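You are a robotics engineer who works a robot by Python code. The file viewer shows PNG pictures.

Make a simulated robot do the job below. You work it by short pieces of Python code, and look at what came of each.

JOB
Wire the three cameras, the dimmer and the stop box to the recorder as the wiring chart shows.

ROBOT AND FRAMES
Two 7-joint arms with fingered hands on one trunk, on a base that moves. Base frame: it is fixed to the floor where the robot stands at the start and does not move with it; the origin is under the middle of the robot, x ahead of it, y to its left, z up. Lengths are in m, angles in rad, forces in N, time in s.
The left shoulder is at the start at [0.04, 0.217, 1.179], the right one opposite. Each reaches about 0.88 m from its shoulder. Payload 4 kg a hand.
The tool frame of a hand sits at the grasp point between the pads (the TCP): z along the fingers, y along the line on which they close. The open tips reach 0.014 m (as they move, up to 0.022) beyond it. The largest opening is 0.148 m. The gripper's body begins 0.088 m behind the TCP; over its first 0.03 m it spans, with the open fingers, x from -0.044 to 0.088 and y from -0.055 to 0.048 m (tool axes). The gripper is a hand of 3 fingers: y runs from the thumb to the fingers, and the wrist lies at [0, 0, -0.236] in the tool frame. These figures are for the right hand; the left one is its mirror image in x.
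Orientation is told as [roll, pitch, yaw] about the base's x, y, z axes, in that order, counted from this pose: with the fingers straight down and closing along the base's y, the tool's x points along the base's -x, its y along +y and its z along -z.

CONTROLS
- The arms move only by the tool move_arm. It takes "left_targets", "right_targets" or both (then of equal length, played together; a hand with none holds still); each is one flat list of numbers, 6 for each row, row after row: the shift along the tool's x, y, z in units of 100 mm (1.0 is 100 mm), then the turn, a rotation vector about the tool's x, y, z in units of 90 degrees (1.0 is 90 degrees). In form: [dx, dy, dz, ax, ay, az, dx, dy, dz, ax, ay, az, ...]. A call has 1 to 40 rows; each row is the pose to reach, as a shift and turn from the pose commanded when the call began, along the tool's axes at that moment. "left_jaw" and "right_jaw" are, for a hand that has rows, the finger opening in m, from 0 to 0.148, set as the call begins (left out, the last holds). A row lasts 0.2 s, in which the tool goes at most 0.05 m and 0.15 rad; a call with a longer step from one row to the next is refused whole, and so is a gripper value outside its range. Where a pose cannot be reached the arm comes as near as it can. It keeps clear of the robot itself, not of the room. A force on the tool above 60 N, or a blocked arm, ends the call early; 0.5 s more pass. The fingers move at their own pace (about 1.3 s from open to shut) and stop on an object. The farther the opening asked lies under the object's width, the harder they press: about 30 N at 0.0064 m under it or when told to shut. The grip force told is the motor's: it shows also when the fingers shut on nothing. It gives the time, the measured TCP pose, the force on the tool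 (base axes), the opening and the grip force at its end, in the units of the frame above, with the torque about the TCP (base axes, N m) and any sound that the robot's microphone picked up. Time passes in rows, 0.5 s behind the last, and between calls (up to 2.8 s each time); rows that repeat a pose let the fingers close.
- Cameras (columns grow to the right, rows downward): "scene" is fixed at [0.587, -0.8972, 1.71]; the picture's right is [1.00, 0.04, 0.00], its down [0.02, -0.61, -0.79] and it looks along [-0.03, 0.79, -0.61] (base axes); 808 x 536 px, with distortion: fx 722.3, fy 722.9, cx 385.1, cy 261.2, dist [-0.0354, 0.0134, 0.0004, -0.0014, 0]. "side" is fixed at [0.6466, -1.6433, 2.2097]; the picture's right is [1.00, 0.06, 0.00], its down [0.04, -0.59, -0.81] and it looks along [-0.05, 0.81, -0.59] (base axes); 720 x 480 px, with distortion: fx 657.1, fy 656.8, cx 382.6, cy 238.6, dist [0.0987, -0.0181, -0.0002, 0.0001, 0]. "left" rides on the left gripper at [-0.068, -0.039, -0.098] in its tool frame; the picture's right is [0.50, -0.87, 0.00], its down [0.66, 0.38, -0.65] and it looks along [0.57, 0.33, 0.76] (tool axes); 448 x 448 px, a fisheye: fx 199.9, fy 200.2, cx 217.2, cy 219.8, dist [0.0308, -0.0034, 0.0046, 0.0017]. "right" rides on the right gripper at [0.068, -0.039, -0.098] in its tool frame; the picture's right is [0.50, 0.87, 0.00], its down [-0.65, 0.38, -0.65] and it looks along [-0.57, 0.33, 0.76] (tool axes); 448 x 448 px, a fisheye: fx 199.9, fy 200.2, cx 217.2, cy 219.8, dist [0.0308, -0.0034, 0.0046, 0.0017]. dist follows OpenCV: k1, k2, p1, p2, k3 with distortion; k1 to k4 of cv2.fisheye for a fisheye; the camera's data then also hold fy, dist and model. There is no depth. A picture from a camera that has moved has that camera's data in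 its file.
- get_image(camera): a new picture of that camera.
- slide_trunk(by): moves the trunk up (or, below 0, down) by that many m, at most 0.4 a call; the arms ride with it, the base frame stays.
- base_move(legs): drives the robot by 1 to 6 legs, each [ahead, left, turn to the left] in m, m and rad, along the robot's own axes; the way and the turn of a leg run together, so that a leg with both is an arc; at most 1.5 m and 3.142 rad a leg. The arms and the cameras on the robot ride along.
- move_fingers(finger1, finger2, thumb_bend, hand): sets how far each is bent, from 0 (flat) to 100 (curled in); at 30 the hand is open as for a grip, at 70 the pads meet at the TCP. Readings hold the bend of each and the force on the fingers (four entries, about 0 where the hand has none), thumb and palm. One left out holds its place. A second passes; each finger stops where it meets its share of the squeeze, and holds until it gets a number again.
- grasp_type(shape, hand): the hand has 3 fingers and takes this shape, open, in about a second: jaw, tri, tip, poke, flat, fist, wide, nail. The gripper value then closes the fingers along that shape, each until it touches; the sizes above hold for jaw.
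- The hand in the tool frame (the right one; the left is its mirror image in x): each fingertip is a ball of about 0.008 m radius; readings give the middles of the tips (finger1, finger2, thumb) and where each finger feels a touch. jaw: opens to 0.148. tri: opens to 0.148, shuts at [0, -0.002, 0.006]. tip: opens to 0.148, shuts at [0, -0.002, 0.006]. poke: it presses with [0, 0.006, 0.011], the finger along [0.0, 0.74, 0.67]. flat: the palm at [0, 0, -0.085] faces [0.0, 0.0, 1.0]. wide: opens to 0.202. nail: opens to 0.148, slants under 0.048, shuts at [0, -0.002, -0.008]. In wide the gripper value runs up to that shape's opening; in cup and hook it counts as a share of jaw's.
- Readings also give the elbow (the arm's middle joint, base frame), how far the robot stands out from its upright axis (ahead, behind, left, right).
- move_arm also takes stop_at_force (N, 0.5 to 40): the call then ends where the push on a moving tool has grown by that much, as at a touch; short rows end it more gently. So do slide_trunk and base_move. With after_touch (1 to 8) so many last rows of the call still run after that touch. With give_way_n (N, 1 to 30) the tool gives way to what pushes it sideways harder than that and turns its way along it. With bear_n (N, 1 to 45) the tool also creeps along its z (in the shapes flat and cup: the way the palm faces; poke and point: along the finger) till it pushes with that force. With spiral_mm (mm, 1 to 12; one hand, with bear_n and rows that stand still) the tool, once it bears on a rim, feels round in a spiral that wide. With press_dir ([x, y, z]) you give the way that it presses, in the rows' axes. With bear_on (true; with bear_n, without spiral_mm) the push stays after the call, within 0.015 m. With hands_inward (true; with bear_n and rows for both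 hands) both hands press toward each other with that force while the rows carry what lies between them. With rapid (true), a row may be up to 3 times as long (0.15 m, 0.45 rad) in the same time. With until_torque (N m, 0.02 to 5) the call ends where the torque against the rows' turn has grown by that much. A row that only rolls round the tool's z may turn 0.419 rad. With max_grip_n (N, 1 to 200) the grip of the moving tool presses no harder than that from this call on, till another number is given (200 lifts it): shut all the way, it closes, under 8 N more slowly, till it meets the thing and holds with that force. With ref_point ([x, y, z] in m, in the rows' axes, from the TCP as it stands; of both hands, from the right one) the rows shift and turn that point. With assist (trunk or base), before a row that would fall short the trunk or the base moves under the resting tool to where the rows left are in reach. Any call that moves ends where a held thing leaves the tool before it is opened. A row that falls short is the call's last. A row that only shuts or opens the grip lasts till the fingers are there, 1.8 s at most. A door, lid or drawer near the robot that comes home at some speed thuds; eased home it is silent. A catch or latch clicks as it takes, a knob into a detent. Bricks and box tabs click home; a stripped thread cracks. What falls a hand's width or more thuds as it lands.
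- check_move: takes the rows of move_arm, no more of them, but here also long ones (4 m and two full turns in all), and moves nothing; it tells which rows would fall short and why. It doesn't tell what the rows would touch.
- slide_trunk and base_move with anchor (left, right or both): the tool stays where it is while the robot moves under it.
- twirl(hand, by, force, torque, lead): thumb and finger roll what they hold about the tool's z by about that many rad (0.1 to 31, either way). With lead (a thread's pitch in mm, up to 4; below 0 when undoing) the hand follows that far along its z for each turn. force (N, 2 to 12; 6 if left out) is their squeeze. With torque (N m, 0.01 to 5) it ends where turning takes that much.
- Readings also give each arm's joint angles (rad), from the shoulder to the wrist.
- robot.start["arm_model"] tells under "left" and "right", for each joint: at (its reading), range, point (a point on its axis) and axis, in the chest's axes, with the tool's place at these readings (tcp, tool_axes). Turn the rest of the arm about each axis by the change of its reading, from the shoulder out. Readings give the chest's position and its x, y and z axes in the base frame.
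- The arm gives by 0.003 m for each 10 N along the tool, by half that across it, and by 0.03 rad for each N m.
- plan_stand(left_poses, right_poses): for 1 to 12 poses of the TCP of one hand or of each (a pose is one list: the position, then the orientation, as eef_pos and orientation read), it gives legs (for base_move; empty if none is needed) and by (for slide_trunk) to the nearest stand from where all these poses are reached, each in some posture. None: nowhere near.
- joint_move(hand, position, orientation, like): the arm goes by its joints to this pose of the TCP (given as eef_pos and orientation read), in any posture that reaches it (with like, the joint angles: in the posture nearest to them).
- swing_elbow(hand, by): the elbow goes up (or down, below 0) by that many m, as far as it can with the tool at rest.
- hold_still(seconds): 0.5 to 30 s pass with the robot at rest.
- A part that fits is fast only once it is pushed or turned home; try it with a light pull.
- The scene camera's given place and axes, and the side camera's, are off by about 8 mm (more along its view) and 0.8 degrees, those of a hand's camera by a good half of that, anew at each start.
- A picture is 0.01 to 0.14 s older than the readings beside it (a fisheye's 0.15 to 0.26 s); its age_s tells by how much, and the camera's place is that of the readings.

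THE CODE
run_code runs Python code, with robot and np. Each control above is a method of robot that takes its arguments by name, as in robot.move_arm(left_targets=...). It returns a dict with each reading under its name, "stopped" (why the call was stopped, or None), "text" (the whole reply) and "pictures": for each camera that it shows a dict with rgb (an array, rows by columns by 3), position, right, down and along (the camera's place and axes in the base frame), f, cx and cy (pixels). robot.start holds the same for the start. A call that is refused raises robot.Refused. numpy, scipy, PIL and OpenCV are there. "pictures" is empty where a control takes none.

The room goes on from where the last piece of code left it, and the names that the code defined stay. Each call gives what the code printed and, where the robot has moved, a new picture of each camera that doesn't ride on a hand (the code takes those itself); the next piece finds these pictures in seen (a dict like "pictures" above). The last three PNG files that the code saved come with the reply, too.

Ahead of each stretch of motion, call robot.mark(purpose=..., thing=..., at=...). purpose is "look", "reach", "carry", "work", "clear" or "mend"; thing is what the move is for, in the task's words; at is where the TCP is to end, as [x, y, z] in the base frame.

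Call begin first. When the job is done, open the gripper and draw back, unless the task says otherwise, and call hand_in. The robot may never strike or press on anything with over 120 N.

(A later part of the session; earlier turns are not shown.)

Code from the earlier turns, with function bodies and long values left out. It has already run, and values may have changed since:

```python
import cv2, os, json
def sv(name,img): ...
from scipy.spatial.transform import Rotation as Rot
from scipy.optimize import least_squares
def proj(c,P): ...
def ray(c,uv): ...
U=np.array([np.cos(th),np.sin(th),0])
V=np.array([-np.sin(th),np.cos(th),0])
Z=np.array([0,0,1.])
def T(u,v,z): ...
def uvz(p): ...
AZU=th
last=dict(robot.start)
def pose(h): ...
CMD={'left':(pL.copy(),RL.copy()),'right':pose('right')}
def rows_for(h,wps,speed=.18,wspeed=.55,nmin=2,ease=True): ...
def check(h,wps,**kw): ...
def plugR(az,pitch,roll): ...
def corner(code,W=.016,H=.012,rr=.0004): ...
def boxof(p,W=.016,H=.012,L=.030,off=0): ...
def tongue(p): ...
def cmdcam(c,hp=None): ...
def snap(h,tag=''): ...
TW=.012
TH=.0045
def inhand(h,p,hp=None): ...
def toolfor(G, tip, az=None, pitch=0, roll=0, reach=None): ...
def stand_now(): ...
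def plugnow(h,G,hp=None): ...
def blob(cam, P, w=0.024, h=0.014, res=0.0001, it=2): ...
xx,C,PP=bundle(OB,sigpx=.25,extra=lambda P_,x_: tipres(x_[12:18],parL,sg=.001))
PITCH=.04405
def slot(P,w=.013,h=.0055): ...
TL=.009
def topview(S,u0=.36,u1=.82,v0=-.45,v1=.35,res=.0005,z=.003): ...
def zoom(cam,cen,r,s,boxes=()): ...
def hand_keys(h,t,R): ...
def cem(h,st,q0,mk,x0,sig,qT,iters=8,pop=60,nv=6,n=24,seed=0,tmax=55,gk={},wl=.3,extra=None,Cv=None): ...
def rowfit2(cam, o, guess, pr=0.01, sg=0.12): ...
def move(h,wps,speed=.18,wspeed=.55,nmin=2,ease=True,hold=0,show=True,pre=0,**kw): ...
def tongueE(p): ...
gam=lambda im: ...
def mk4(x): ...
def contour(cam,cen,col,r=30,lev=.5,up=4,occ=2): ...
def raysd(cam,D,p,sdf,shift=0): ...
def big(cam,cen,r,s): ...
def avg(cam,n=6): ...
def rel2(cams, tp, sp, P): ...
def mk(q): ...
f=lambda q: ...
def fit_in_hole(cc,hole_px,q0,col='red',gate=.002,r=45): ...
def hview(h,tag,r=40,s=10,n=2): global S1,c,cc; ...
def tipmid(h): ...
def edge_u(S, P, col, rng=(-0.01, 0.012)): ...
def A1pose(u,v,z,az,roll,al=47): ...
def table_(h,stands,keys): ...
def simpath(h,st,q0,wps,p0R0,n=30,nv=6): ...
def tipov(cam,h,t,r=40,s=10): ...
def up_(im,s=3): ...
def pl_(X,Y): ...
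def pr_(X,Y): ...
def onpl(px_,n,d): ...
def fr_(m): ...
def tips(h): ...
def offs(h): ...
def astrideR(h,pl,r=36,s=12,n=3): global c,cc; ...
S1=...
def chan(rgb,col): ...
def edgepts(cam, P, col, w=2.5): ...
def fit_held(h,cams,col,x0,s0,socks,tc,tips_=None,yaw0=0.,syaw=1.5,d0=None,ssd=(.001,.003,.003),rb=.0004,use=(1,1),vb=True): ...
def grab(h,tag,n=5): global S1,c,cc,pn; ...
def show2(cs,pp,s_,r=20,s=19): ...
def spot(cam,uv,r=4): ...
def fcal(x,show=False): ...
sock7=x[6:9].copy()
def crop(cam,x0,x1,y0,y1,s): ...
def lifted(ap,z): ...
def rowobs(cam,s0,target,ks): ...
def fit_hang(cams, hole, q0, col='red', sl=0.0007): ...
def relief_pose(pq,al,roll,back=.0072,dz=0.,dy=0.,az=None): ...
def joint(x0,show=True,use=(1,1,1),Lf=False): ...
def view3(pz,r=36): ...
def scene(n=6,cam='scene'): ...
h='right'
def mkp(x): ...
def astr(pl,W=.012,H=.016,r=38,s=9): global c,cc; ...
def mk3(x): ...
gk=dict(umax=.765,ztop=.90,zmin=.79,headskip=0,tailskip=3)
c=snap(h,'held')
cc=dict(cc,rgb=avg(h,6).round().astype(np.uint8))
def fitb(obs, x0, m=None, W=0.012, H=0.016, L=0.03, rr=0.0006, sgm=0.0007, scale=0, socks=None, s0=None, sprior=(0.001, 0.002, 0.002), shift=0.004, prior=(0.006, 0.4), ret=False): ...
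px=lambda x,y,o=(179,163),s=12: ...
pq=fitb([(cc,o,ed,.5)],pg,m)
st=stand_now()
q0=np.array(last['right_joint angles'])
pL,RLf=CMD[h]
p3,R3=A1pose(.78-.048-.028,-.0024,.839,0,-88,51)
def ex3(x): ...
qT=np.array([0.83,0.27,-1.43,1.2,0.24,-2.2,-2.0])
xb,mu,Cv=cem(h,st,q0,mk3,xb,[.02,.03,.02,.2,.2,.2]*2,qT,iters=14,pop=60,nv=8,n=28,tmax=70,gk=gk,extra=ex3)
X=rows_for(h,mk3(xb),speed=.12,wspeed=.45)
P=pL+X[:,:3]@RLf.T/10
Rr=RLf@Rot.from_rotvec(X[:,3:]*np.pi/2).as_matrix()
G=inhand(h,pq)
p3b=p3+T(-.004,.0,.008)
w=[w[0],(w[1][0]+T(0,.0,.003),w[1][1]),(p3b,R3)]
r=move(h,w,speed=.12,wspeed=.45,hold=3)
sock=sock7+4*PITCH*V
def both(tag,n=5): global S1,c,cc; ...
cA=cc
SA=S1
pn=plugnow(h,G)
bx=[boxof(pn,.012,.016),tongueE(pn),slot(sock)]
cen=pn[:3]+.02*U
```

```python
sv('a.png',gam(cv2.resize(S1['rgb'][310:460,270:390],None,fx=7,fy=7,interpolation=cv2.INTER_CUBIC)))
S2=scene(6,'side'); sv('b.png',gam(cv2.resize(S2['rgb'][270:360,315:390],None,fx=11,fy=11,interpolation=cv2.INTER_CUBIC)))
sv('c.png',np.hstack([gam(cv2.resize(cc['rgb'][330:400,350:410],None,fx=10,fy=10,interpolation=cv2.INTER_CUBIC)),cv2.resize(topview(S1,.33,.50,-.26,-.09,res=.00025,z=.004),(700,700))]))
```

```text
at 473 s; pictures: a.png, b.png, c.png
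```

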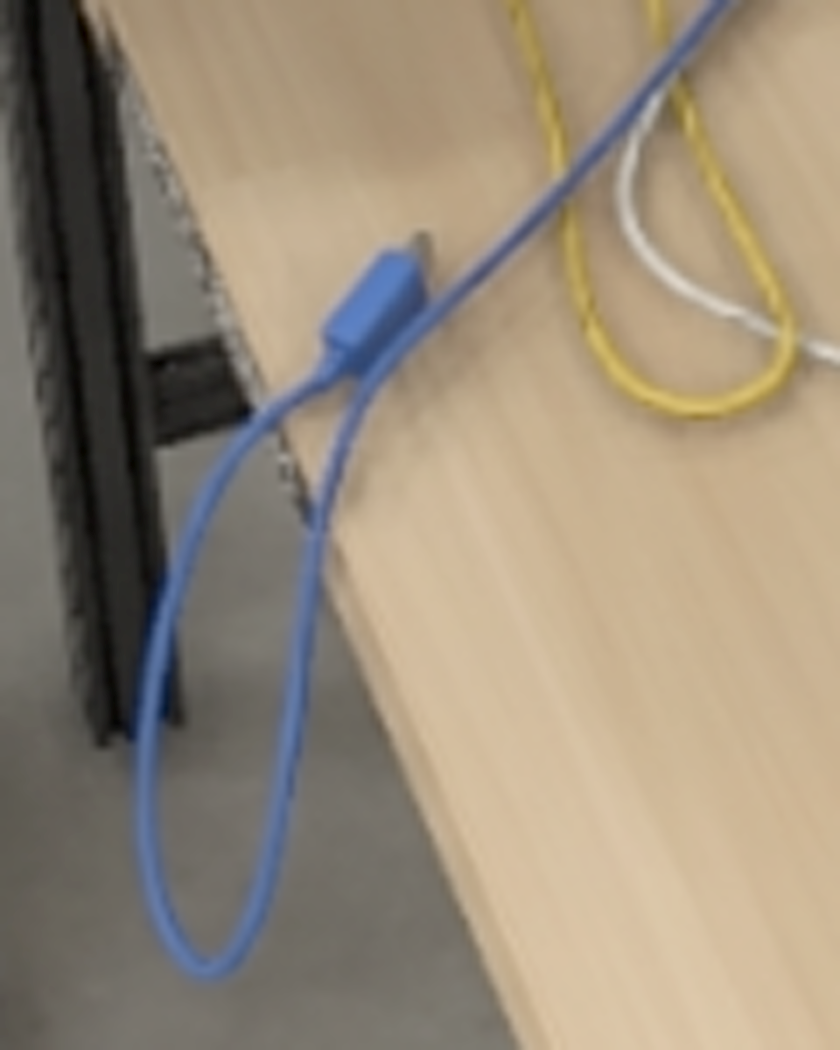

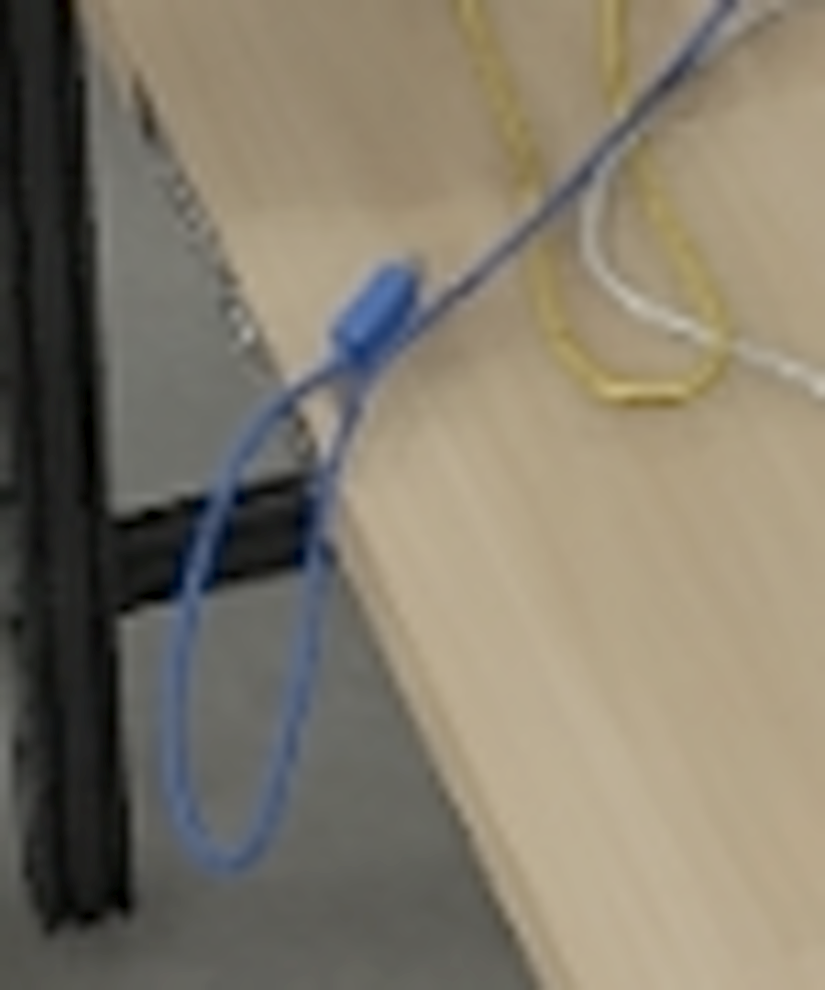

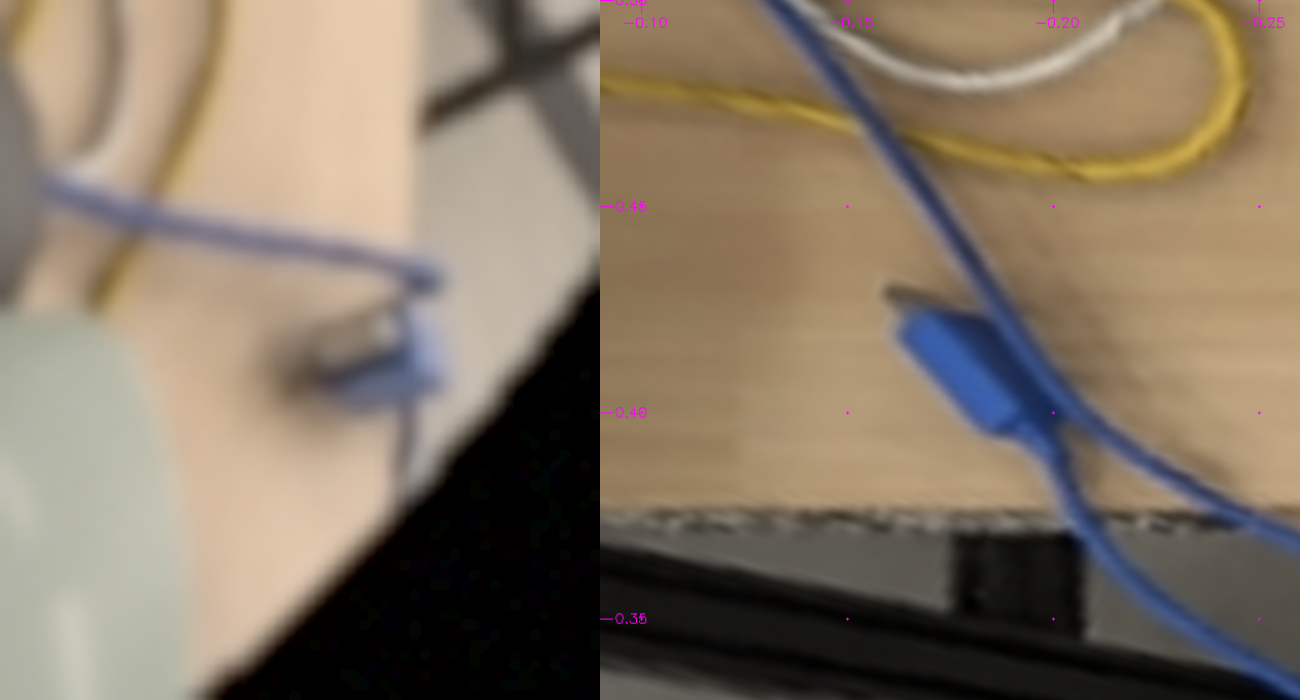

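```python
sv('a.png',gam(zoom(cA,pn[:3]+.004*U,24,24)))
sv('b.png',gam(zoom(SA,pn[:3]+.004*U,15,36)))
oA={}
for k,w_ in((2,.014),(1,.028),(0,.028),(-2,.028)):
    r_=blob(cA,sock+k*PITCH*V,w=w_,it=4); oA[k*PITCH]=r_[0]; print(k,r_[0].round(2),(uvz(r_[1]-sock-k*PITCH*V)*1e3).round(1),np.round(r_[2],4))
sA=rowfit2(cA,oA,sock)
oS={}
for k,w_ in((2,.02),(1,.028),(0,.028),(-2,.028)):
    r_=blob(SA,sock+k*PITCH*V-.003*Z,w=w_,h=.016,it=4); oS[k]=spot(SA,r_[0]); print(k,r_[0].round(2),oS[k].round(2),(oS[k]-proj(SA,sock+k*PITCH*V)[0]).round(2))
```

```text
crop origin 182 165 scale 24 size 1152 
crop origin 431 219 scale 36 size 1080 
2 [ 68.99 158.12] [-0.  -4.  -1.3] [0.0053 0.0053]
1 [124.42 157.83] [ 0.  -3.8 -1.3] [0.0124 0.0051]
0 [169.86 159.59] [ 0.  -3.6 -1.2] [0.0122 0.0053]
-2 [231.24 164.83] [-0.  -3.  -1.1] [0.0121 0.0055]
socket [ 0.7807 -0.0064  0.8325] dir [-0.001  -0.0005] rms 0.05 sd mm [0.26 0.06 0.17]
2 [448.91 210.07] [448.87 210.06] [0.23 1.56]
1 [457.84 221.21] [457.78 221.14] [0.09 1.65]
0 [467.21 232.57] [467.21 232.53] [0.07 1.56]
-2 [487.27 257.21] [487.33 257.25] [0.06 1.79]
at 473 s; pictures: a.png, b.png
```

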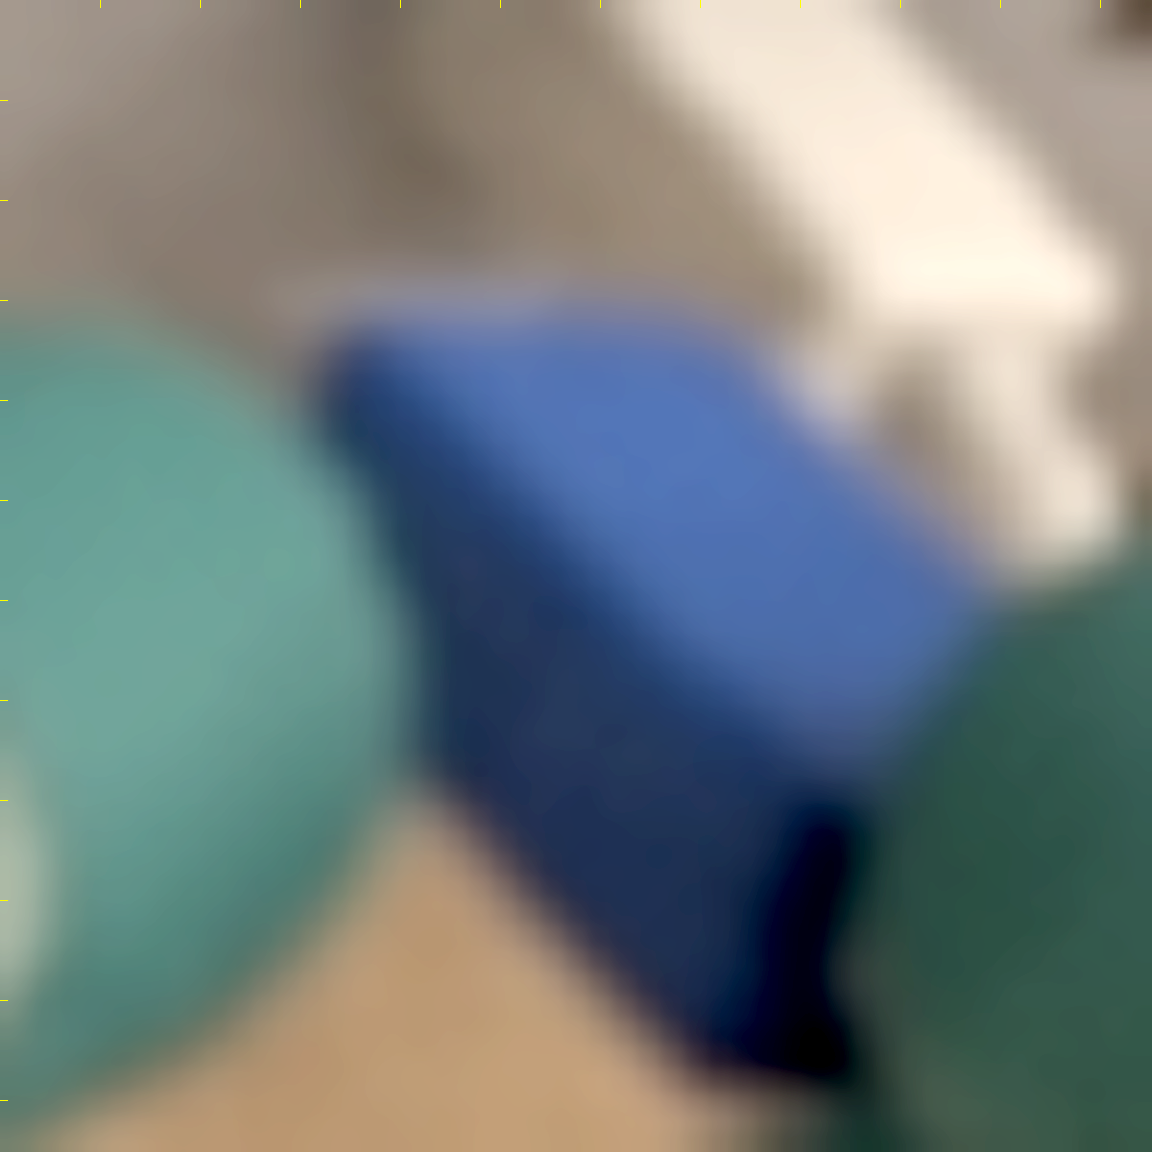

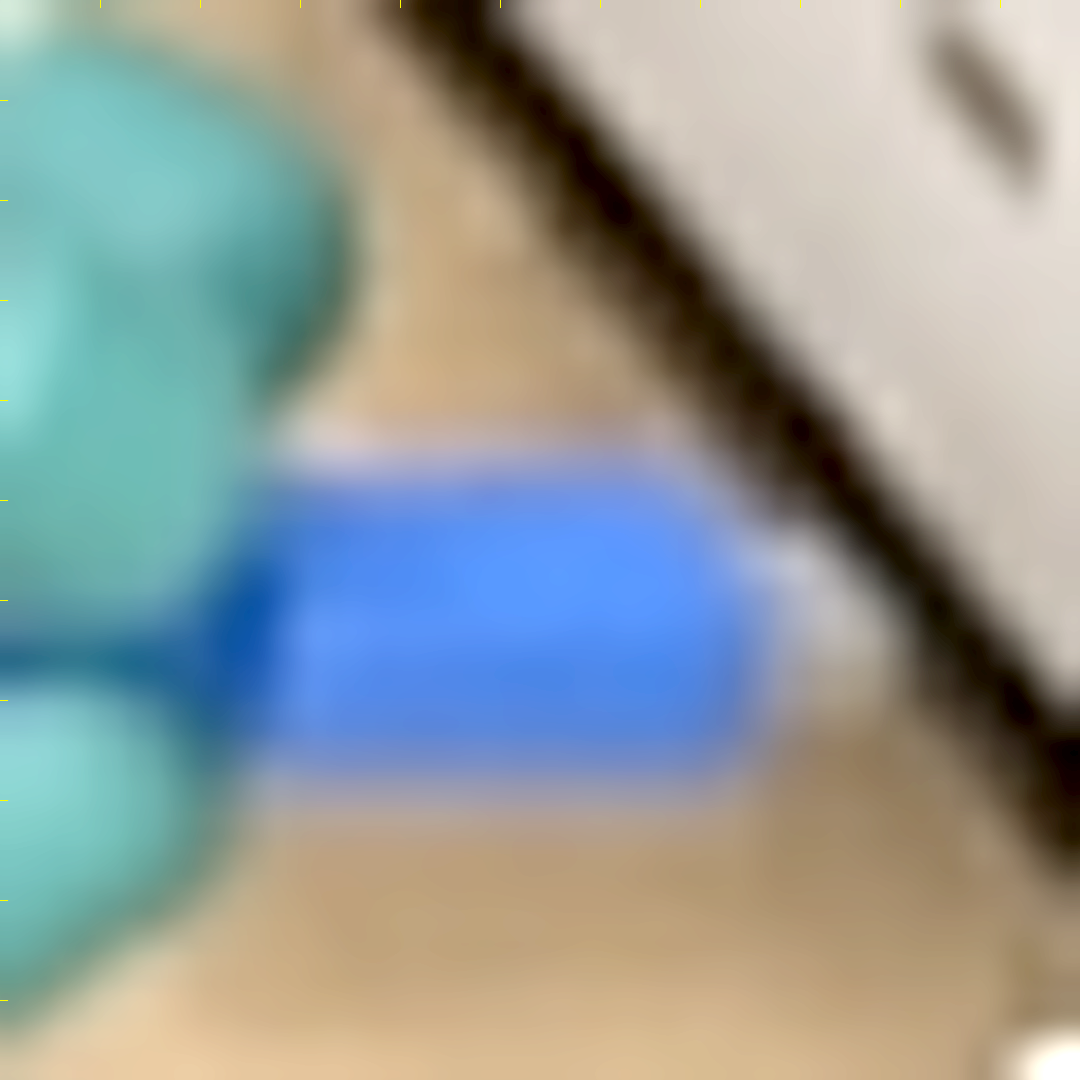

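```python
ph=lambda x,y,o=(182,165),s=24:(o[0]+x/s-.5,o[1]+y/s-.5)
ps=lambda x,y,o=(431,219),s=36:(o[0]+x/s-.5,o[1]+y/s-.5)
oh={'fLt':ph(335,325),'fRt':ph(730,310),'bLt':ph(812,785),'bLb':ph(700,1082),'TLt':ph(268,283),'TRt':ph(572,273)}
eh={('fRt','bRt'):[ph(985,575)],('fLb','bLb'):[ph(425,780),ph(560,935)],('fLt','bLt'):[ph(600,585)]}
os_={'fLt':ps(678,452),'fRt':ps(788,620),'fRb':ps(738,782),'bRb':ps(255,782),'TLt':ps(815,522),'TRt':ps(910,655)}
es={('fLt','bLt'):[ps(400,468)]}
pt,Rt=CMD[h]; m=pt+Rt@np.mean(last['right_touch'][:2],0)
x0=np.r_[pn[:5],0]
for sc in(.05,0):
    pq,sq,cams=fitb([(cA,oh,eh,.5),(SA,os_,es,.45)],x0,m,W=.016,H=.012,socks=[oA[0],oS[0]],s0=sA,sprior=(.0005,.001,.001),scale=sc,ret=True)
fitb([(cA,oh,eh,.5)],x0,m,W=.016,H=.012,socks=[oA[0]],s0=sA,sprior=(.0005,.001,.001))
fitb([(cA,oh,eh,.5),(SA,os_,es,.45)],x0,None,W=.016,H=.012,socks=[oA[0],oS[0]],s0=sA,sprior=(.0005,.001,.001),scale=.05)
bx=[boxof(pq),tongue(pq),slot(sq)]
sv('a.png',np.hstack([gam(zoom(cams[0],pn[:3]+.004*U,24,14,bx)),gam(zoom(cams[1],pn[:3]+.004*U,16,21,bx))]))
```

```text
centre [ 0.7242 -0.011   0.8431] az -9.7 pitch -11.1 roll -7.1 sd [0.6 0.6 1.3] scale 0.980 rms 0.95 pinch [-24.3   0.8  -0.9]
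tip-sock [-33.6  -8.5   6. ] sd [0.45 0.51 0.43] sock [ 0.7806 -0.0064  0.8326] shift [-2.  -0.5  0.1]
centre [ 0.7243 -0.0112  0.843 ] az -10.1 pitch -11.5 roll -7.0 sd [0.5 0.5 1.2] scale 1.000 rms 0.97 pinch [-24.4   0.8  -1. ]
tip-sock [-33.4  -8.8   5.7] sd [0.41 0.47 0.39] sock [ 0.7808 -0.0065  0.8325] shift [-2.3 -0.2  0.1]
centre [ 0.7244 -0.0114  0.843 ] az -10.8 pitch -12.1 roll -8.5 sd [0.6 0.6 1.3] scale 1.000 rms 0.89 pinch [-24.6   0.7  -1.2]
tip-sock [-33.2  -9.3   5.4] sd [0.66 0.76 0.59] sock [ 0.7807 -0.0064  0.8325] shift []
centre [ 0.7245 -0.0114  0.8429] az -9.5 pitch -11.3 roll -7.3 sd [0.7 0.7 1.3] scale 0.983 rms 0.91 pinch None
tip-sock [-33.5  -8.7   5.8] sd [0.48 0.54 0.44] sock [ 0.7808 -0.0065  0.8325] shift [-2.4 -0.4  0.3]
crop origin 182 165 scale 14 size 672 
crop origin 429 218 scale 21 size 672
at 473 s; pictures: a.png
```

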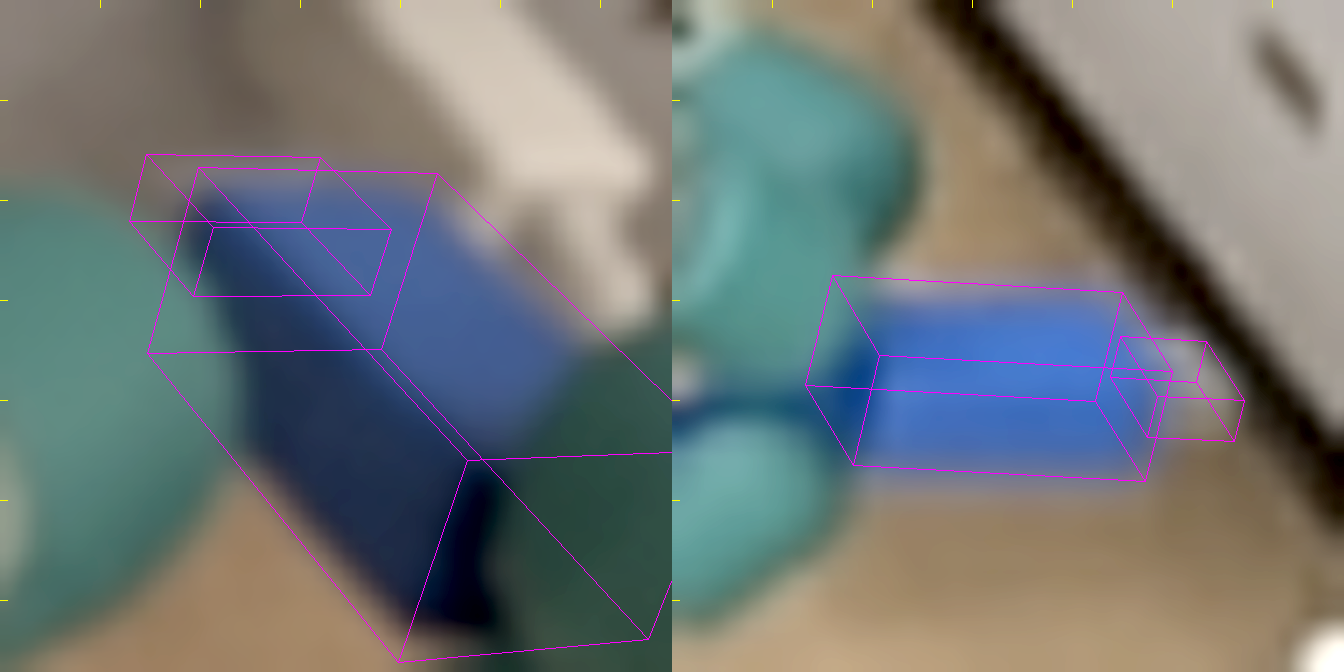

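```python
def sdf_box(X,W,H,L=.030,r=.0012):
    q=np.abs(X)-np.array([L/2-r,W/2-r,H/2-r]); return np.linalg.norm(np.clip(q,0,None),axis=-1)+np.minimum(q.max(-1),0)-r
def fit_box(cams,x0,W=.016,H=.012,m=None,socks=None,s0=None,pts=None,inner=None,ssd=(.0005,.001,.001),rb=.0005,sgm=.0008,lev=.35,shift=.003,table=None,prior=(.006,.25),back=-.0235,vb=True,excl=None,rads=(40,20,20),sgs=(.0003,.0007,.001)):
    n=len(cams)-1
    Cs=[edgepts(c_,contour(c_,x0[:3],'blue',r=rads[i],lev=lev,occ=3 if i==0 else 2),'blue',2.5 if i==0 else 2.) for i,c_ in enumerate(cams)]
    if excl: Cs=[P[~excl[i](P)] if excl[i] else P for i,P in enumerate(Cs)]
    Ds=[ray(c_,P) for c_,P in zip(cams,Cs)]; s0_=np.zeros(3) if s0 is None else s0
    p=np.r_[x0,s0_,np.zeros(n+1),np.zeros(3*n)]; sh=lambda q,i:q[10+n+3*(i-1):13+n+3*(i-1)] if i else 0
    a_,b_=(TW/2-.0002,TH/2-.0002) if W>H else (TH/2-.0002,TW/2-.0002)
    def mp(k):
        if k[0]=='T': return np.array([.015+TL,a_*{'L':1,'R':-1,'c':0}[k[1]],b_*{'t':1,'b':-1,'c':0}[k[2]]])
        return corner(k,W,H,rr=.0005)
    for g in(.003,.0016,.001):
        sel=[]
        for i,c_ in enumerate(cams):
            d,xx=raysd(c_,Ds[i],p[:6],lambda X:sdf_box(X,W,H),sh(p,i)); sel.append((np.abs(d-p[9+i])<g*(1+.6*min(i,1)))&(xx>-.0165))
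        def f(q):
            r=[]; R=plugR(*q[3:6])
            for i,c_ in enumerate(cams):
                d=sh(q,i)
                if sel[i].any(): r.append((raysd(c_,Ds[i][sel[i]],q[:6],lambda X:sdf_box(X,W,H),d)[0]-q[9+i])/sgs[i]/3.)
                if pts and pts[i]: r.append(((proj(c_,[q[:3]+d+R@mp(k) for k in pts[i]])-np.array(list(pts[i].values())))/.6).ravel())
                if inner and inner[i]:
                    for (a,b),P in inner[i].items():
                        A,B=proj(c_,[q[:3]+d+R@mp(a),q[:3]+d+R@mp(b)]); t=(B-A)/np.linalg.norm(B-A); r.append((np.array(P)-A)@np.array([-t[1],t[0]])/.6)
                if socks and socks[i] is not None:
                    for k,uv in socks[i].items(): r.append((proj(c_,q[6:9]+k*V+d)[0]-uv)/(.25 if i==0 else .3))
            r.append(q[10+n:]/shift); r.append((q[:6]-x0)/np.r_[[prior[0]]*3,[prior[1]]*3]); r.append(q[9:10+n]/rb); r.append(np.array([(q[6:9]-s0_)@a for a in(U,V,Z)])/ssd)
            if m is not None: e=(m-q[:3])@R; r.append([e[1]/sgm,e[2]/sgm,(e[0]-back)/.002])
            if table: r.append([(boxof(q[:6],W,H)[:,2].min()-table)/.001])
            return np.concatenate(r)
        so=least_squares(f,p,x_scale=[.001]*3+[.05]*3+[.001]*(len(p)-6),loss='soft_l1',max_nfev=30); p=so.x
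    R=plugR(*p[3:6]); Cv=np.linalg.inv(so.jac.T@so.jac)
    print('centre',uvz(p[:3]),'az %.1f pitch %.1f roll %.1f'%tuple(np.degrees(p[3:6]-[AZU,0,0])),'sd',np.degrees(np.sqrt(np.diag(Cv))[3:6]).round(1),'bias',(p[9:10+n]*1e3).round(2),'pts',[int(s_.sum()) for s_ in sel],'rms %.2f'%np.sqrt(np.mean(so.fun**2)),'pinch',None if m is None else ((m-p[:3])@R*1e3).round(1),'shift',(p[10+n:]*1e3).round(1))
    if s0 is not None:
        g_=lambda q:np.array([(q[:3]+plugR(*q[3:6])[:,0]*(.015+TL)-q[6:9])@a for a in(U,V,Z)]); J=np.array([(g_(p+1e-6*e)-g_(p))/1e-6 for e in np.eye(len(p))]).T
        print('  tip-sock',(g_(p)*1e3).round(1),'sd',(np.sqrt(np.diag(J@Cv@J.T))*1e3).round(1),'sock',uvz(p[6:9]))
    return p[:6],p[6:9],[dict(c_,position=c_['position']-sh(p,i),pts=Cs[i][sel[i]]) for i,c_ in enumerate(cams)]
def zbox(cam,p,cen,r,s,W=.016,H=.012,sock=None):
    im=gam(zoom(cam,cen,r,s,[boxof(p,W,H),tongue(p) if W>H else tongueE(p)]+([slot(sock)] if sock is not None else []))).copy(); uv=proj(cam,cen)[0]; o=np.array([int(round(uv[0]))-r,int(round(uv[1]))-r])
    for q in ((cam.get('pts',np.zeros((0,2)))-o+.5)*s).astype(int): cv2.circle(im,tuple(map(int,q)),1,(0,255,0),-1)
    return im
sk=[oA,{k*PITCH:v for k,v in oS.items()}]
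ptsA=[{'TLt':oh['TLt'],'bLt':oh['bLt']},{'TLt':os_['TLt'],'TRt':os_['TRt']}]
pq2,sq,cams=fit_box([cA,SA],pq,m=m,socks=sk,s0=sA,pts=ptsA,inner=[{('fLt','bLt'):[ph(600,585),ph(430,410)]},None])
fit_box([cA,SA],pq,m=None,socks=sk,s0=sA)
sv('a.png',np.hstack([zbox(cams[0],pq2,pn[:3]+.004*U,24,14),zbox(cams[1],pq2,pn[:3]+.004*U,16,21)]))
```

```text
centre [ 0.7245 -0.0112  0.8429] az -9.2 pitch -11.7 roll -5.6 sd [1.  0.9 1.4] bias [-0.4  -0.08] pts [82, 60] rms 0.36 pinch [-24.6   1.1  -0.9] shift [-2.2 -0.2 -0.2]
  tip-sock [-33.1  -8.5   5.5] sd [0.4 0.6 0.4] sock [ 0.7808 -0.0065  0.8325]
centre [ 0.7246 -0.0115  0.8427] az -7.3 pitch -11.8 roll -3.2 sd [1.9 1.3 2.3] bias [-0.25 -0.22] pts [82, 60] rms 0.21 pinch None shift [-2.2 -0.  -0.2]
  tip-sock [-32.8  -8.    5.3] sd [0.5 0.8 0.6] sock [ 0.7808 -0.0065  0.8325]
crop origin 182 165 scale 14 size 672 
crop origin 429 218 scale 21 size 672
at 473 s; pictures: a.png
```

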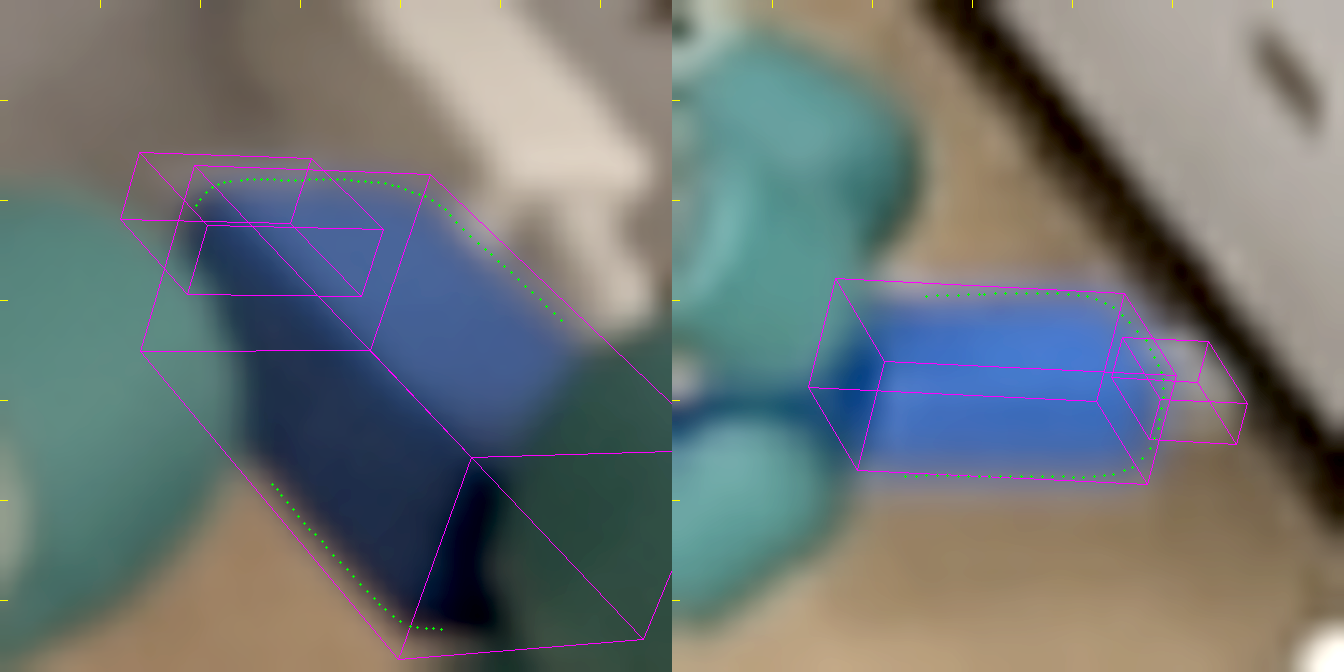

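```python
pt,Rt=CMD[h]
def inplane(uv,nrm,off):
    d=Rt.T@ray(cA,np.array([uv]))[0]; o=Rt.T@(cA['position']-pt); t=(off-o@nrm)/(d@nrm); return o+t*d
n1=np.array([.5,-.866,0])
for nm,uv,off in[('mid joint',(581/2,447/2),.008),('distal joint',(502/2,397/2),.0075),('outer edge mid',(622/2,440/2),.004),('outer prox',(660/2,540/2),.003),('outer base',(700/2,665/2),.003)]:
    P=inplane(uv,n1,off); print(nm,P.round(4),'rho %.4f'%(P@[.866,.5,0]))
pm=np.r_[(pq2[:3]+pq2[:3])/2,AZU+np.radians(-8.3),np.radians(-11.4),np.radians(-4.4)]
G=inhand(h,pm)
for pit in(-11,-7,-5):
    p_,R_=toolfor(G,sq-.004*U,pitch=np.radians(pit)); 
    K=np.array([[-.045,.027,-.04],[-.030,.018,-.003],[0,0,-.11],[0,0,-.236],[0,-.035,0],[0,-.024,.006]]); print(pit,'x',uvz(R_[:,0]).round(2),[uvz(p_+R_@k).round(3).tolist() for k in K])
print('elbow',uvz(last['right_elbow']))
```

```text
mid joint [ 0.0386  0.0131 -0.0364] rho 0.0400
distal joint [ 0.0256  0.0061 -0.0069] rho 0.0252
outer edge mid [ 0.0445  0.0211 -0.0353] rho 0.0491
outer prox [ 0.0429  0.0213 -0.0611] rho 0.0477
outer base [ 0.0421  0.0208 -0.0847] rho 0.0469
-11 x [-0.   -0.11  0.99] [[0.678, 0.009, 0.797], [0.714, -0.005, 0.811], [0.632, 0.063, 0.848], [0.524, 0.129, 0.855], [0.744, 0.036, 0.846], [0.743, 0.023, 0.844]]
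-7 x [-0.07 -0.11  0.99] [[0.68, 0.009, 0.79], [0.715, -0.005, 0.806], [0.631, 0.063, 0.838], [0.523, 0.129, 0.837], [0.743, 0.036, 0.843], [0.743, 0.023, 0.842]]
-5 x [-0.11 -0.11  0.99] [[0.682, 0.009, 0.787], [0.716, -0.005, 0.804], [0.631, 0.063, 0.833], [0.523, 0.129, 0.829], [0.743, 0.036, 0.842], [0.742, 0.023, 0.841]]
elbow [ 0.3812 -0.0792  0.9436]
at 473 s; pictures: none, as the robot has not moved
```

```python
sock=sq.copy()
w=[toolfor(G,sock-.016*U+.0015*Z,pitch=np.radians(-7.5)),toolfor(G,sock-.0045*U,pitch=np.radians(-7))]
print(check(h,w)[:60])
r=move(h,w,speed=.04,wspeed=.2,hold=3); tips(h); offs(h); print(uvz(last['right_mean force']).round(1))
```

```text
every row is in reach
right fingertips at the last pose, as 
t 474.7 right uvz [0.724  0.0083 0.8392] F [0.6 0.6 0.2] w 0.0135 gf 4.9 q [ 0.88  0.44 -1.59  1.4   0.13 -2.05 -1.93]
  rows 9 err mm [-0.6  2.4  0.6] rot [ 0.002 -0.001  0.01 ]
bend [69.0, 68.0, 62.0] rho [0.0097 0.0104 0.0235] z [0.0063 0.0072 0.0064] ff [5.2, 4.6, 0.0, 0.0, 0.0, 0.0] sep 16.6 touch [[0.0027, 0.0079, 0.0079], [-0.0027, 0.0076, 0.0082], None]
tips [[8.5, 4.7, 6.3], [-7.9, 6.8, 7.2]] touch-centre [-0.3  2.   1.3] below axis 2.3 F [0.6 0.6 0.2]
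[ 0.2 -0.1  0.1]
at 475 s; pictures: scene, side
```

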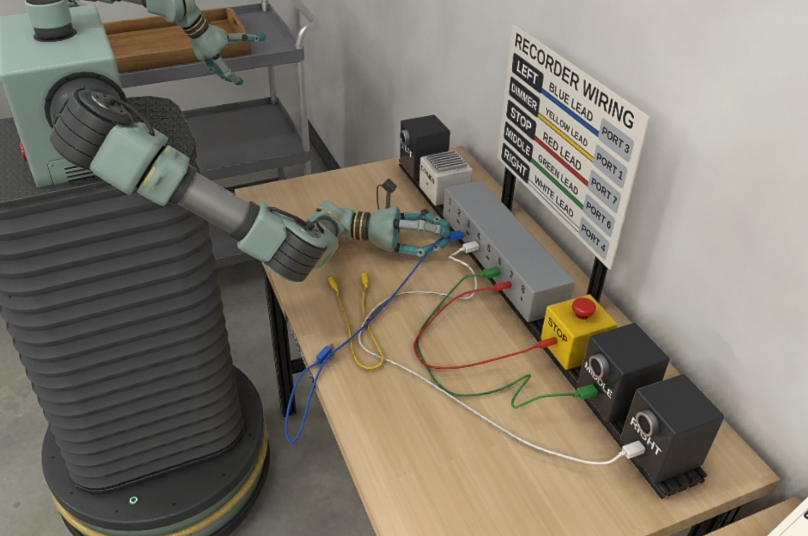

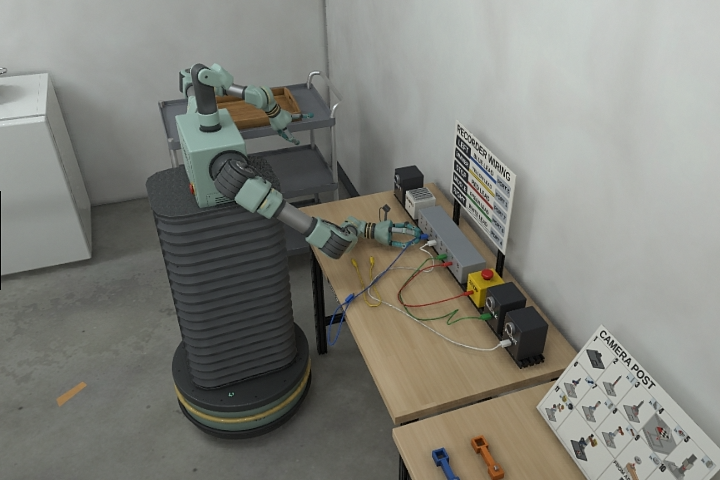

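```python
both('p3 4',6); pn=plugnow(h,G); cen=pn[:3]+.018*U
St=dict(S1,position=S1['position']-np.array([-2.2,-.1,-.2])/1000)
bx=[boxof(pn),tongue(pn),slot(sock)]
sv('a.png',np.hstack([gam(zoom(cc,cen,22,15,bx)),gam(zoom(cc,cen,22,15))]))
sv('b.png',np.hstack([gam(zoom(St,cen,15,22,bx)),gam(zoom(St,cen,15,22))]))
```

```text
crop origin 179 157 scale 15 size 660 
crop origin 179 157 scale 15 size 660 
crop origin 448 218 scale 22 size 660 
crop origin 448 218 scale 22 size 660
at 475 s; pictures: a.png, b.png
```

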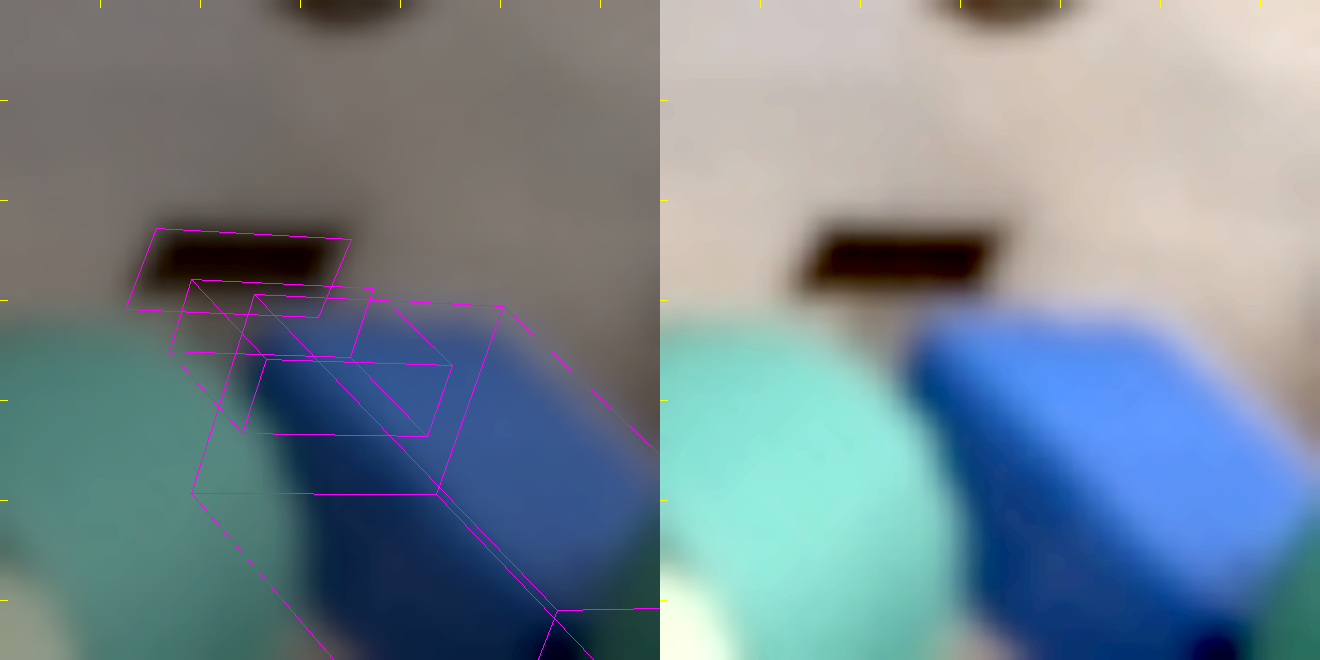

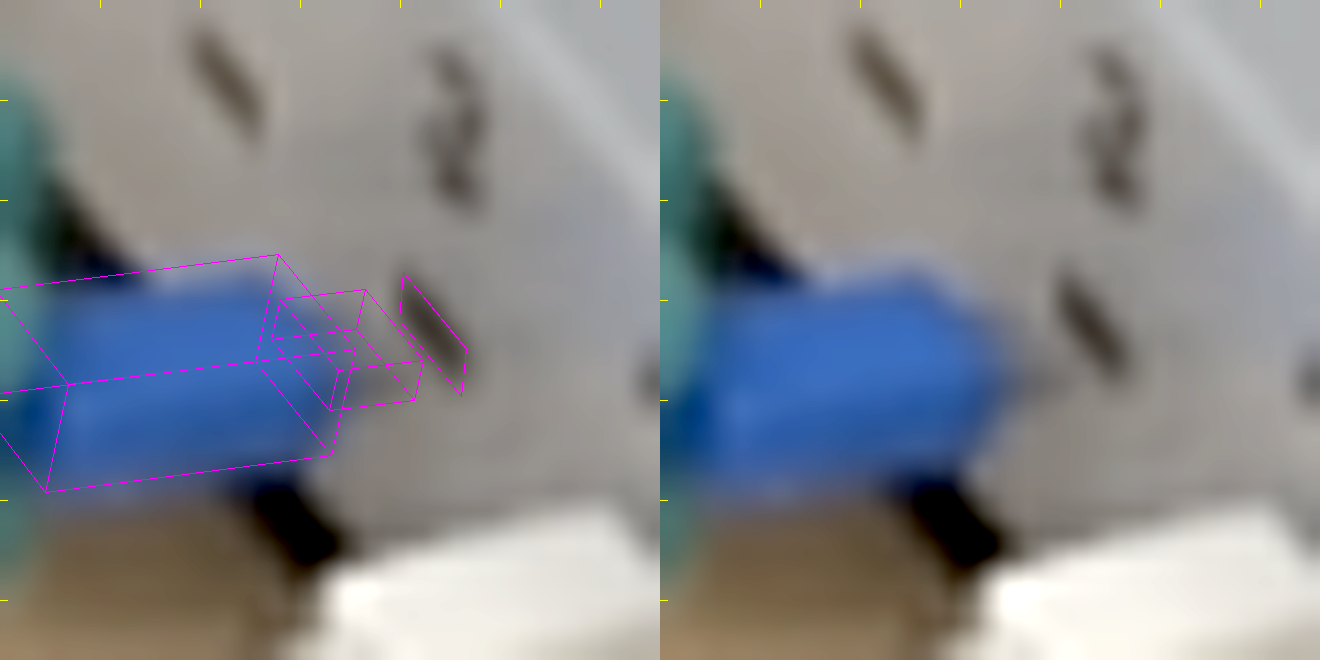

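```python
def socksof(cam,s0,ks,scn=False):
    o={}
    for k,w_ in ks:
        r_=blob(cam,s0+k*V-(.003*Z if scn else 0),w=w_,h=.016 if scn else .014,it=4); o[k]=spot(cam,r_[0]) if scn else r_[0]
        print(round(k,3),o[k].round(2),(uvz(r_[1]-s0-k*V)*1e3).round(1),np.round(r_[2],4))
    return o
oB=socksof(cc,sock,[(2*PITCH,.014),(PITCH,.028)]); 
pt,Rt=CMD[h]; m=pt+Rt@np.mean(last['right_touch'][:2],0)
pq3,sq3,cams=fit_box([cc,S1],pn,m=m,socks=[oB,sk[1]],s0=sock,ssd=(.001,.002,.002))
fit_box([cc,S1],pn,m=None,socks=[oB,sk[1]],s0=sock,ssd=(.001,.002,.002))
fit_box([cc],pn,m=m,socks=[oB],s0=sock,ssd=(.0005,.002,.002))
sv('a.png',np.hstack([zbox(cams[0],pq3,pn[:3]+.008*U,26,13,sock=sq3),zbox(cams[1],pq3,pn[:3]+.008*U,13,26,sock=sq3)]))
```

```text
0.088 [ 84.48 172.67] [-0.   0.1  0.7] [0.0054 0.0053]
0.044 [144.48 172.44] [-0.   0.2  0.7] [0.0124 0.0051]
centre [ 0.752  -0.0066  0.8352] az -1.6 pitch -6.7 roll 0.7 sd [1.8 1.3 2.2] bias [-0.05  0.23] pts [82, 58] rms 0.22 pinch [-24.7   1.   -0.5] shift [-2.1 -0.2 -0.8]
  tip-sock [-5.1 -0.9 -0.7] sd [0.5 0.8 0.6] sock [ 0.7809 -0.0063  0.8331]
centre [ 0.752  -0.0069  0.835 ] az 0.4 pitch -6.6 roll 1.3 sd [2.4 1.6 2.3] bias [0.1  0.19] pts [82, 58] rms 0.16 pinch None shift [-2.2 -0.1 -0.7]
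  tip-sock [-5.2 -0.4 -0.8] sd [0.6 0.9 0.6] sock [ 0.781  -0.0063  0.833 ]
centre [ 0.7515 -0.006   0.8357] az -1.7 pitch -6.7 roll 0.2 sd [2.4 1.8 2.6] bias [-0.15] pts [82] rms 0.19 pinch [-24.2   0.4  -0.9] shift []
  tip-sock [-5.6 -0.4 -0.2] sd [1.6 1.8 1.4] sock [ 0.7809 -0.0063  0.8331]
crop origin 180 160 scale 13 size 676 
crop origin 445 221 scale 26 size 676
at 475 s; pictures: a.png
```

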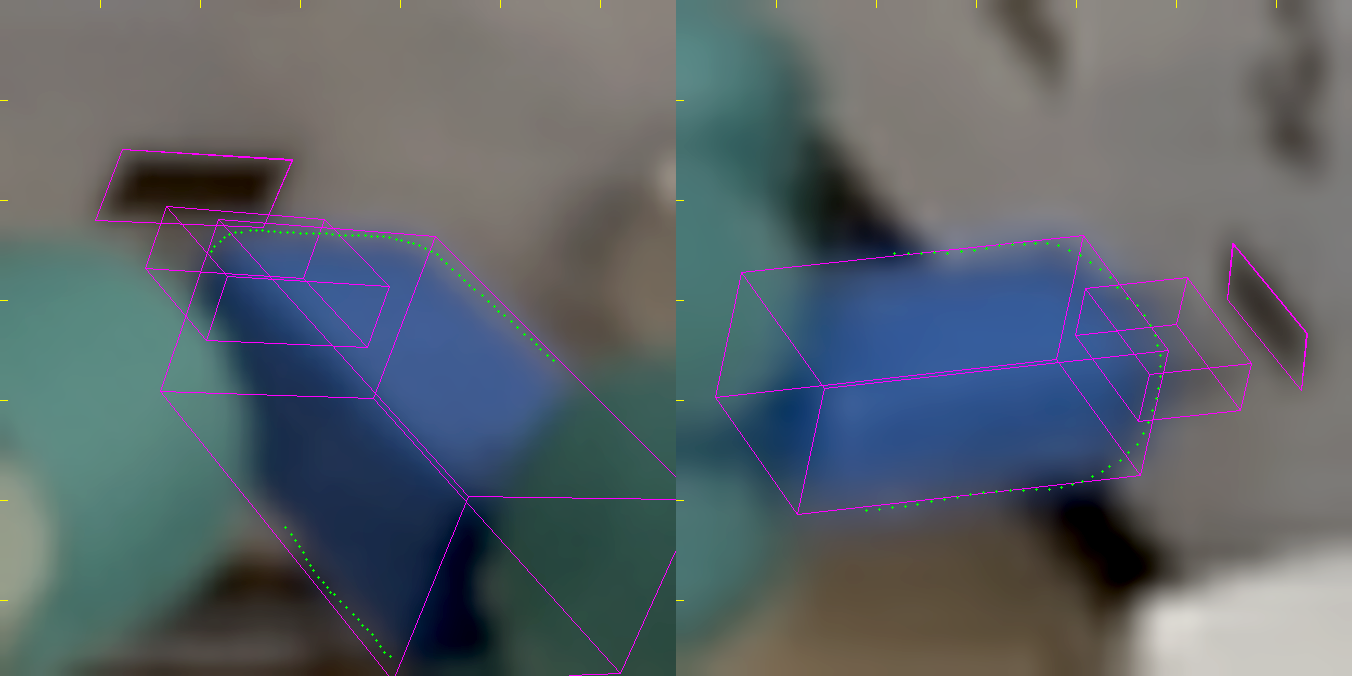

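```python
sock=sq3.copy(); G=inhand(h,pq3)
p0,R0c=CMD[h]
robot.mark(purpose='work',thing='blue lead plug into port 3',at=[float(a) for a in p0+T(.018,0,0)])
r=move(h,[(p0+T(.003,.0006,.0007),R0c),(p0+T(.0070,.0006,.0007),R0c)],speed=.007,ease=False,hold=4); tips(h); offs(h); tipmid(h)
```

```text
t 476.8 right uvz [0.7309 0.0076 0.8398] F [-1.9  0.6  0.3] w 0.0134 gf 5.0 q [ 0.9   0.43 -1.59  1.38  0.13 -2.03 -1.94]
  rows 10 err mm [-0.7  1.1  0.5] rot [ 0.001 -0.     0.007]
bend [70.0, 68.0, 62.0] rho [0.009  0.0116 0.0235] z [0.0059 0.0073 0.0064] ff [5.7, 4.8, 0.0, 0.0, 0.0, 0.0] sep 15.5 touch [[0.003, 0.0079, 0.01], [-0.0026, 0.0099, 0.0116], None]
tips [[7.5, 4.9, 5.9], [-7.4, 8.9, 7.3]] touch-centre [0.2 2.  4.2] below axis 4.3 F [-1.9  0.6  0.3]
tipmid [ 0.733  -0.0017  0.839 ] rel sock [-47.9   4.6   5.9] meanF [-2.2 -0.2  0.1]
at 477 s; pictures: scene, side
```

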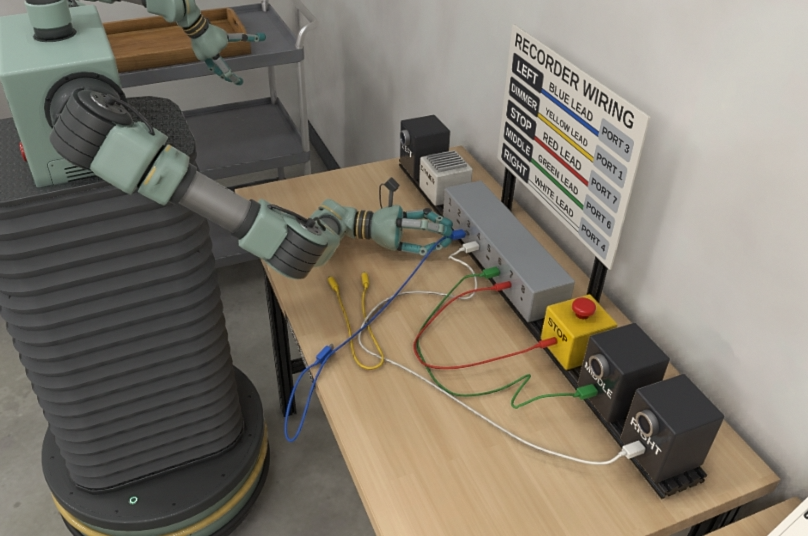

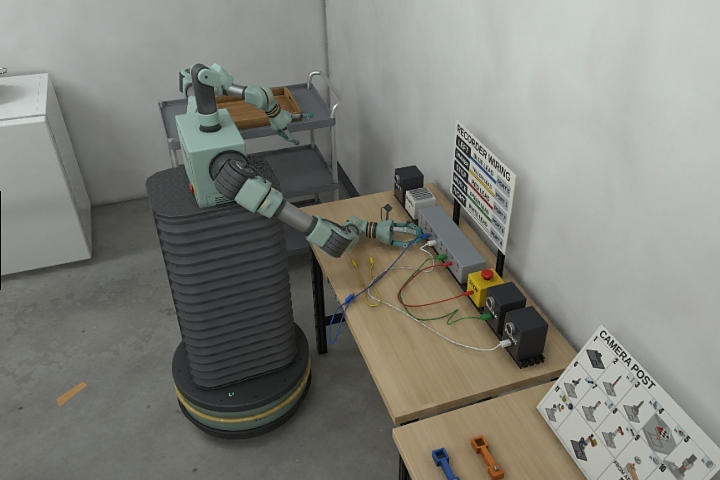

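```python
def look3(tag,ks=((2*PITCH,.014),(PITCH,.028)),ssock=None,use_m=True):
    global pn,pq3,sq3,cams,oB,m
    both(tag,5); pn=plugnow(h,G); oB=socksof(cc,sock,ks)
    pt,Rt=pose(h); pt,Rt=CMD[h]; tc=last['right_touch'][:2]; m=None if (None in tc or not use_m) else pt+Rt@np.mean(tc,0)
    pq3,sq3,cams=fit_box([cc,S1],pn,m=m,socks=[oB,ssock or sk[1]],s0=sock,ssd=(.003,.003,.003),sgm=.0012)
    cen=sq3-.014*U
    sv('a.png',np.vstack([np.hstack([zbox(cams[0],pq3,cen,26,11,sock=sq3),zbox(cams[1],pq3,cen,13,22,sock=sq3)]),np.hstack([gam(zoom(cams[0],cen,26,11)),gam(zoom(cams[1],cen,13,22))])]))
look3('p3 in')
```

```text
0.088 [ 86.27 178.24] [-0.  -0.6  0.9] [0.0054 0.0052]
0.044 [147.98 177.46] [-0.  -0.3  0.9] [0.0124 0.0051]
centre [ 0.7579 -0.0067  0.8361] az 4.1 pitch -6.5 roll 3.7 sd [2.2 1.4 2.2] bias [-0.05  0.1 ] pts [80, 57] rms 0.22 pinch [-21.8   1.5  -0.3] shift [-3.  -0.2 -1. ]
  tip-sock [ 0.1  1.9 -0.2] sd [0.6 0.9 0.6] sock [ 0.7816 -0.0069  0.8335]
crop origin 180 163 scale 11 size 572 
crop origin 448 221 scale 22 size 572 
crop origin 180 163 scale 11 size 572 
crop origin 448 221 scale 22 size 572
at 477 s; pictures: a.png
```

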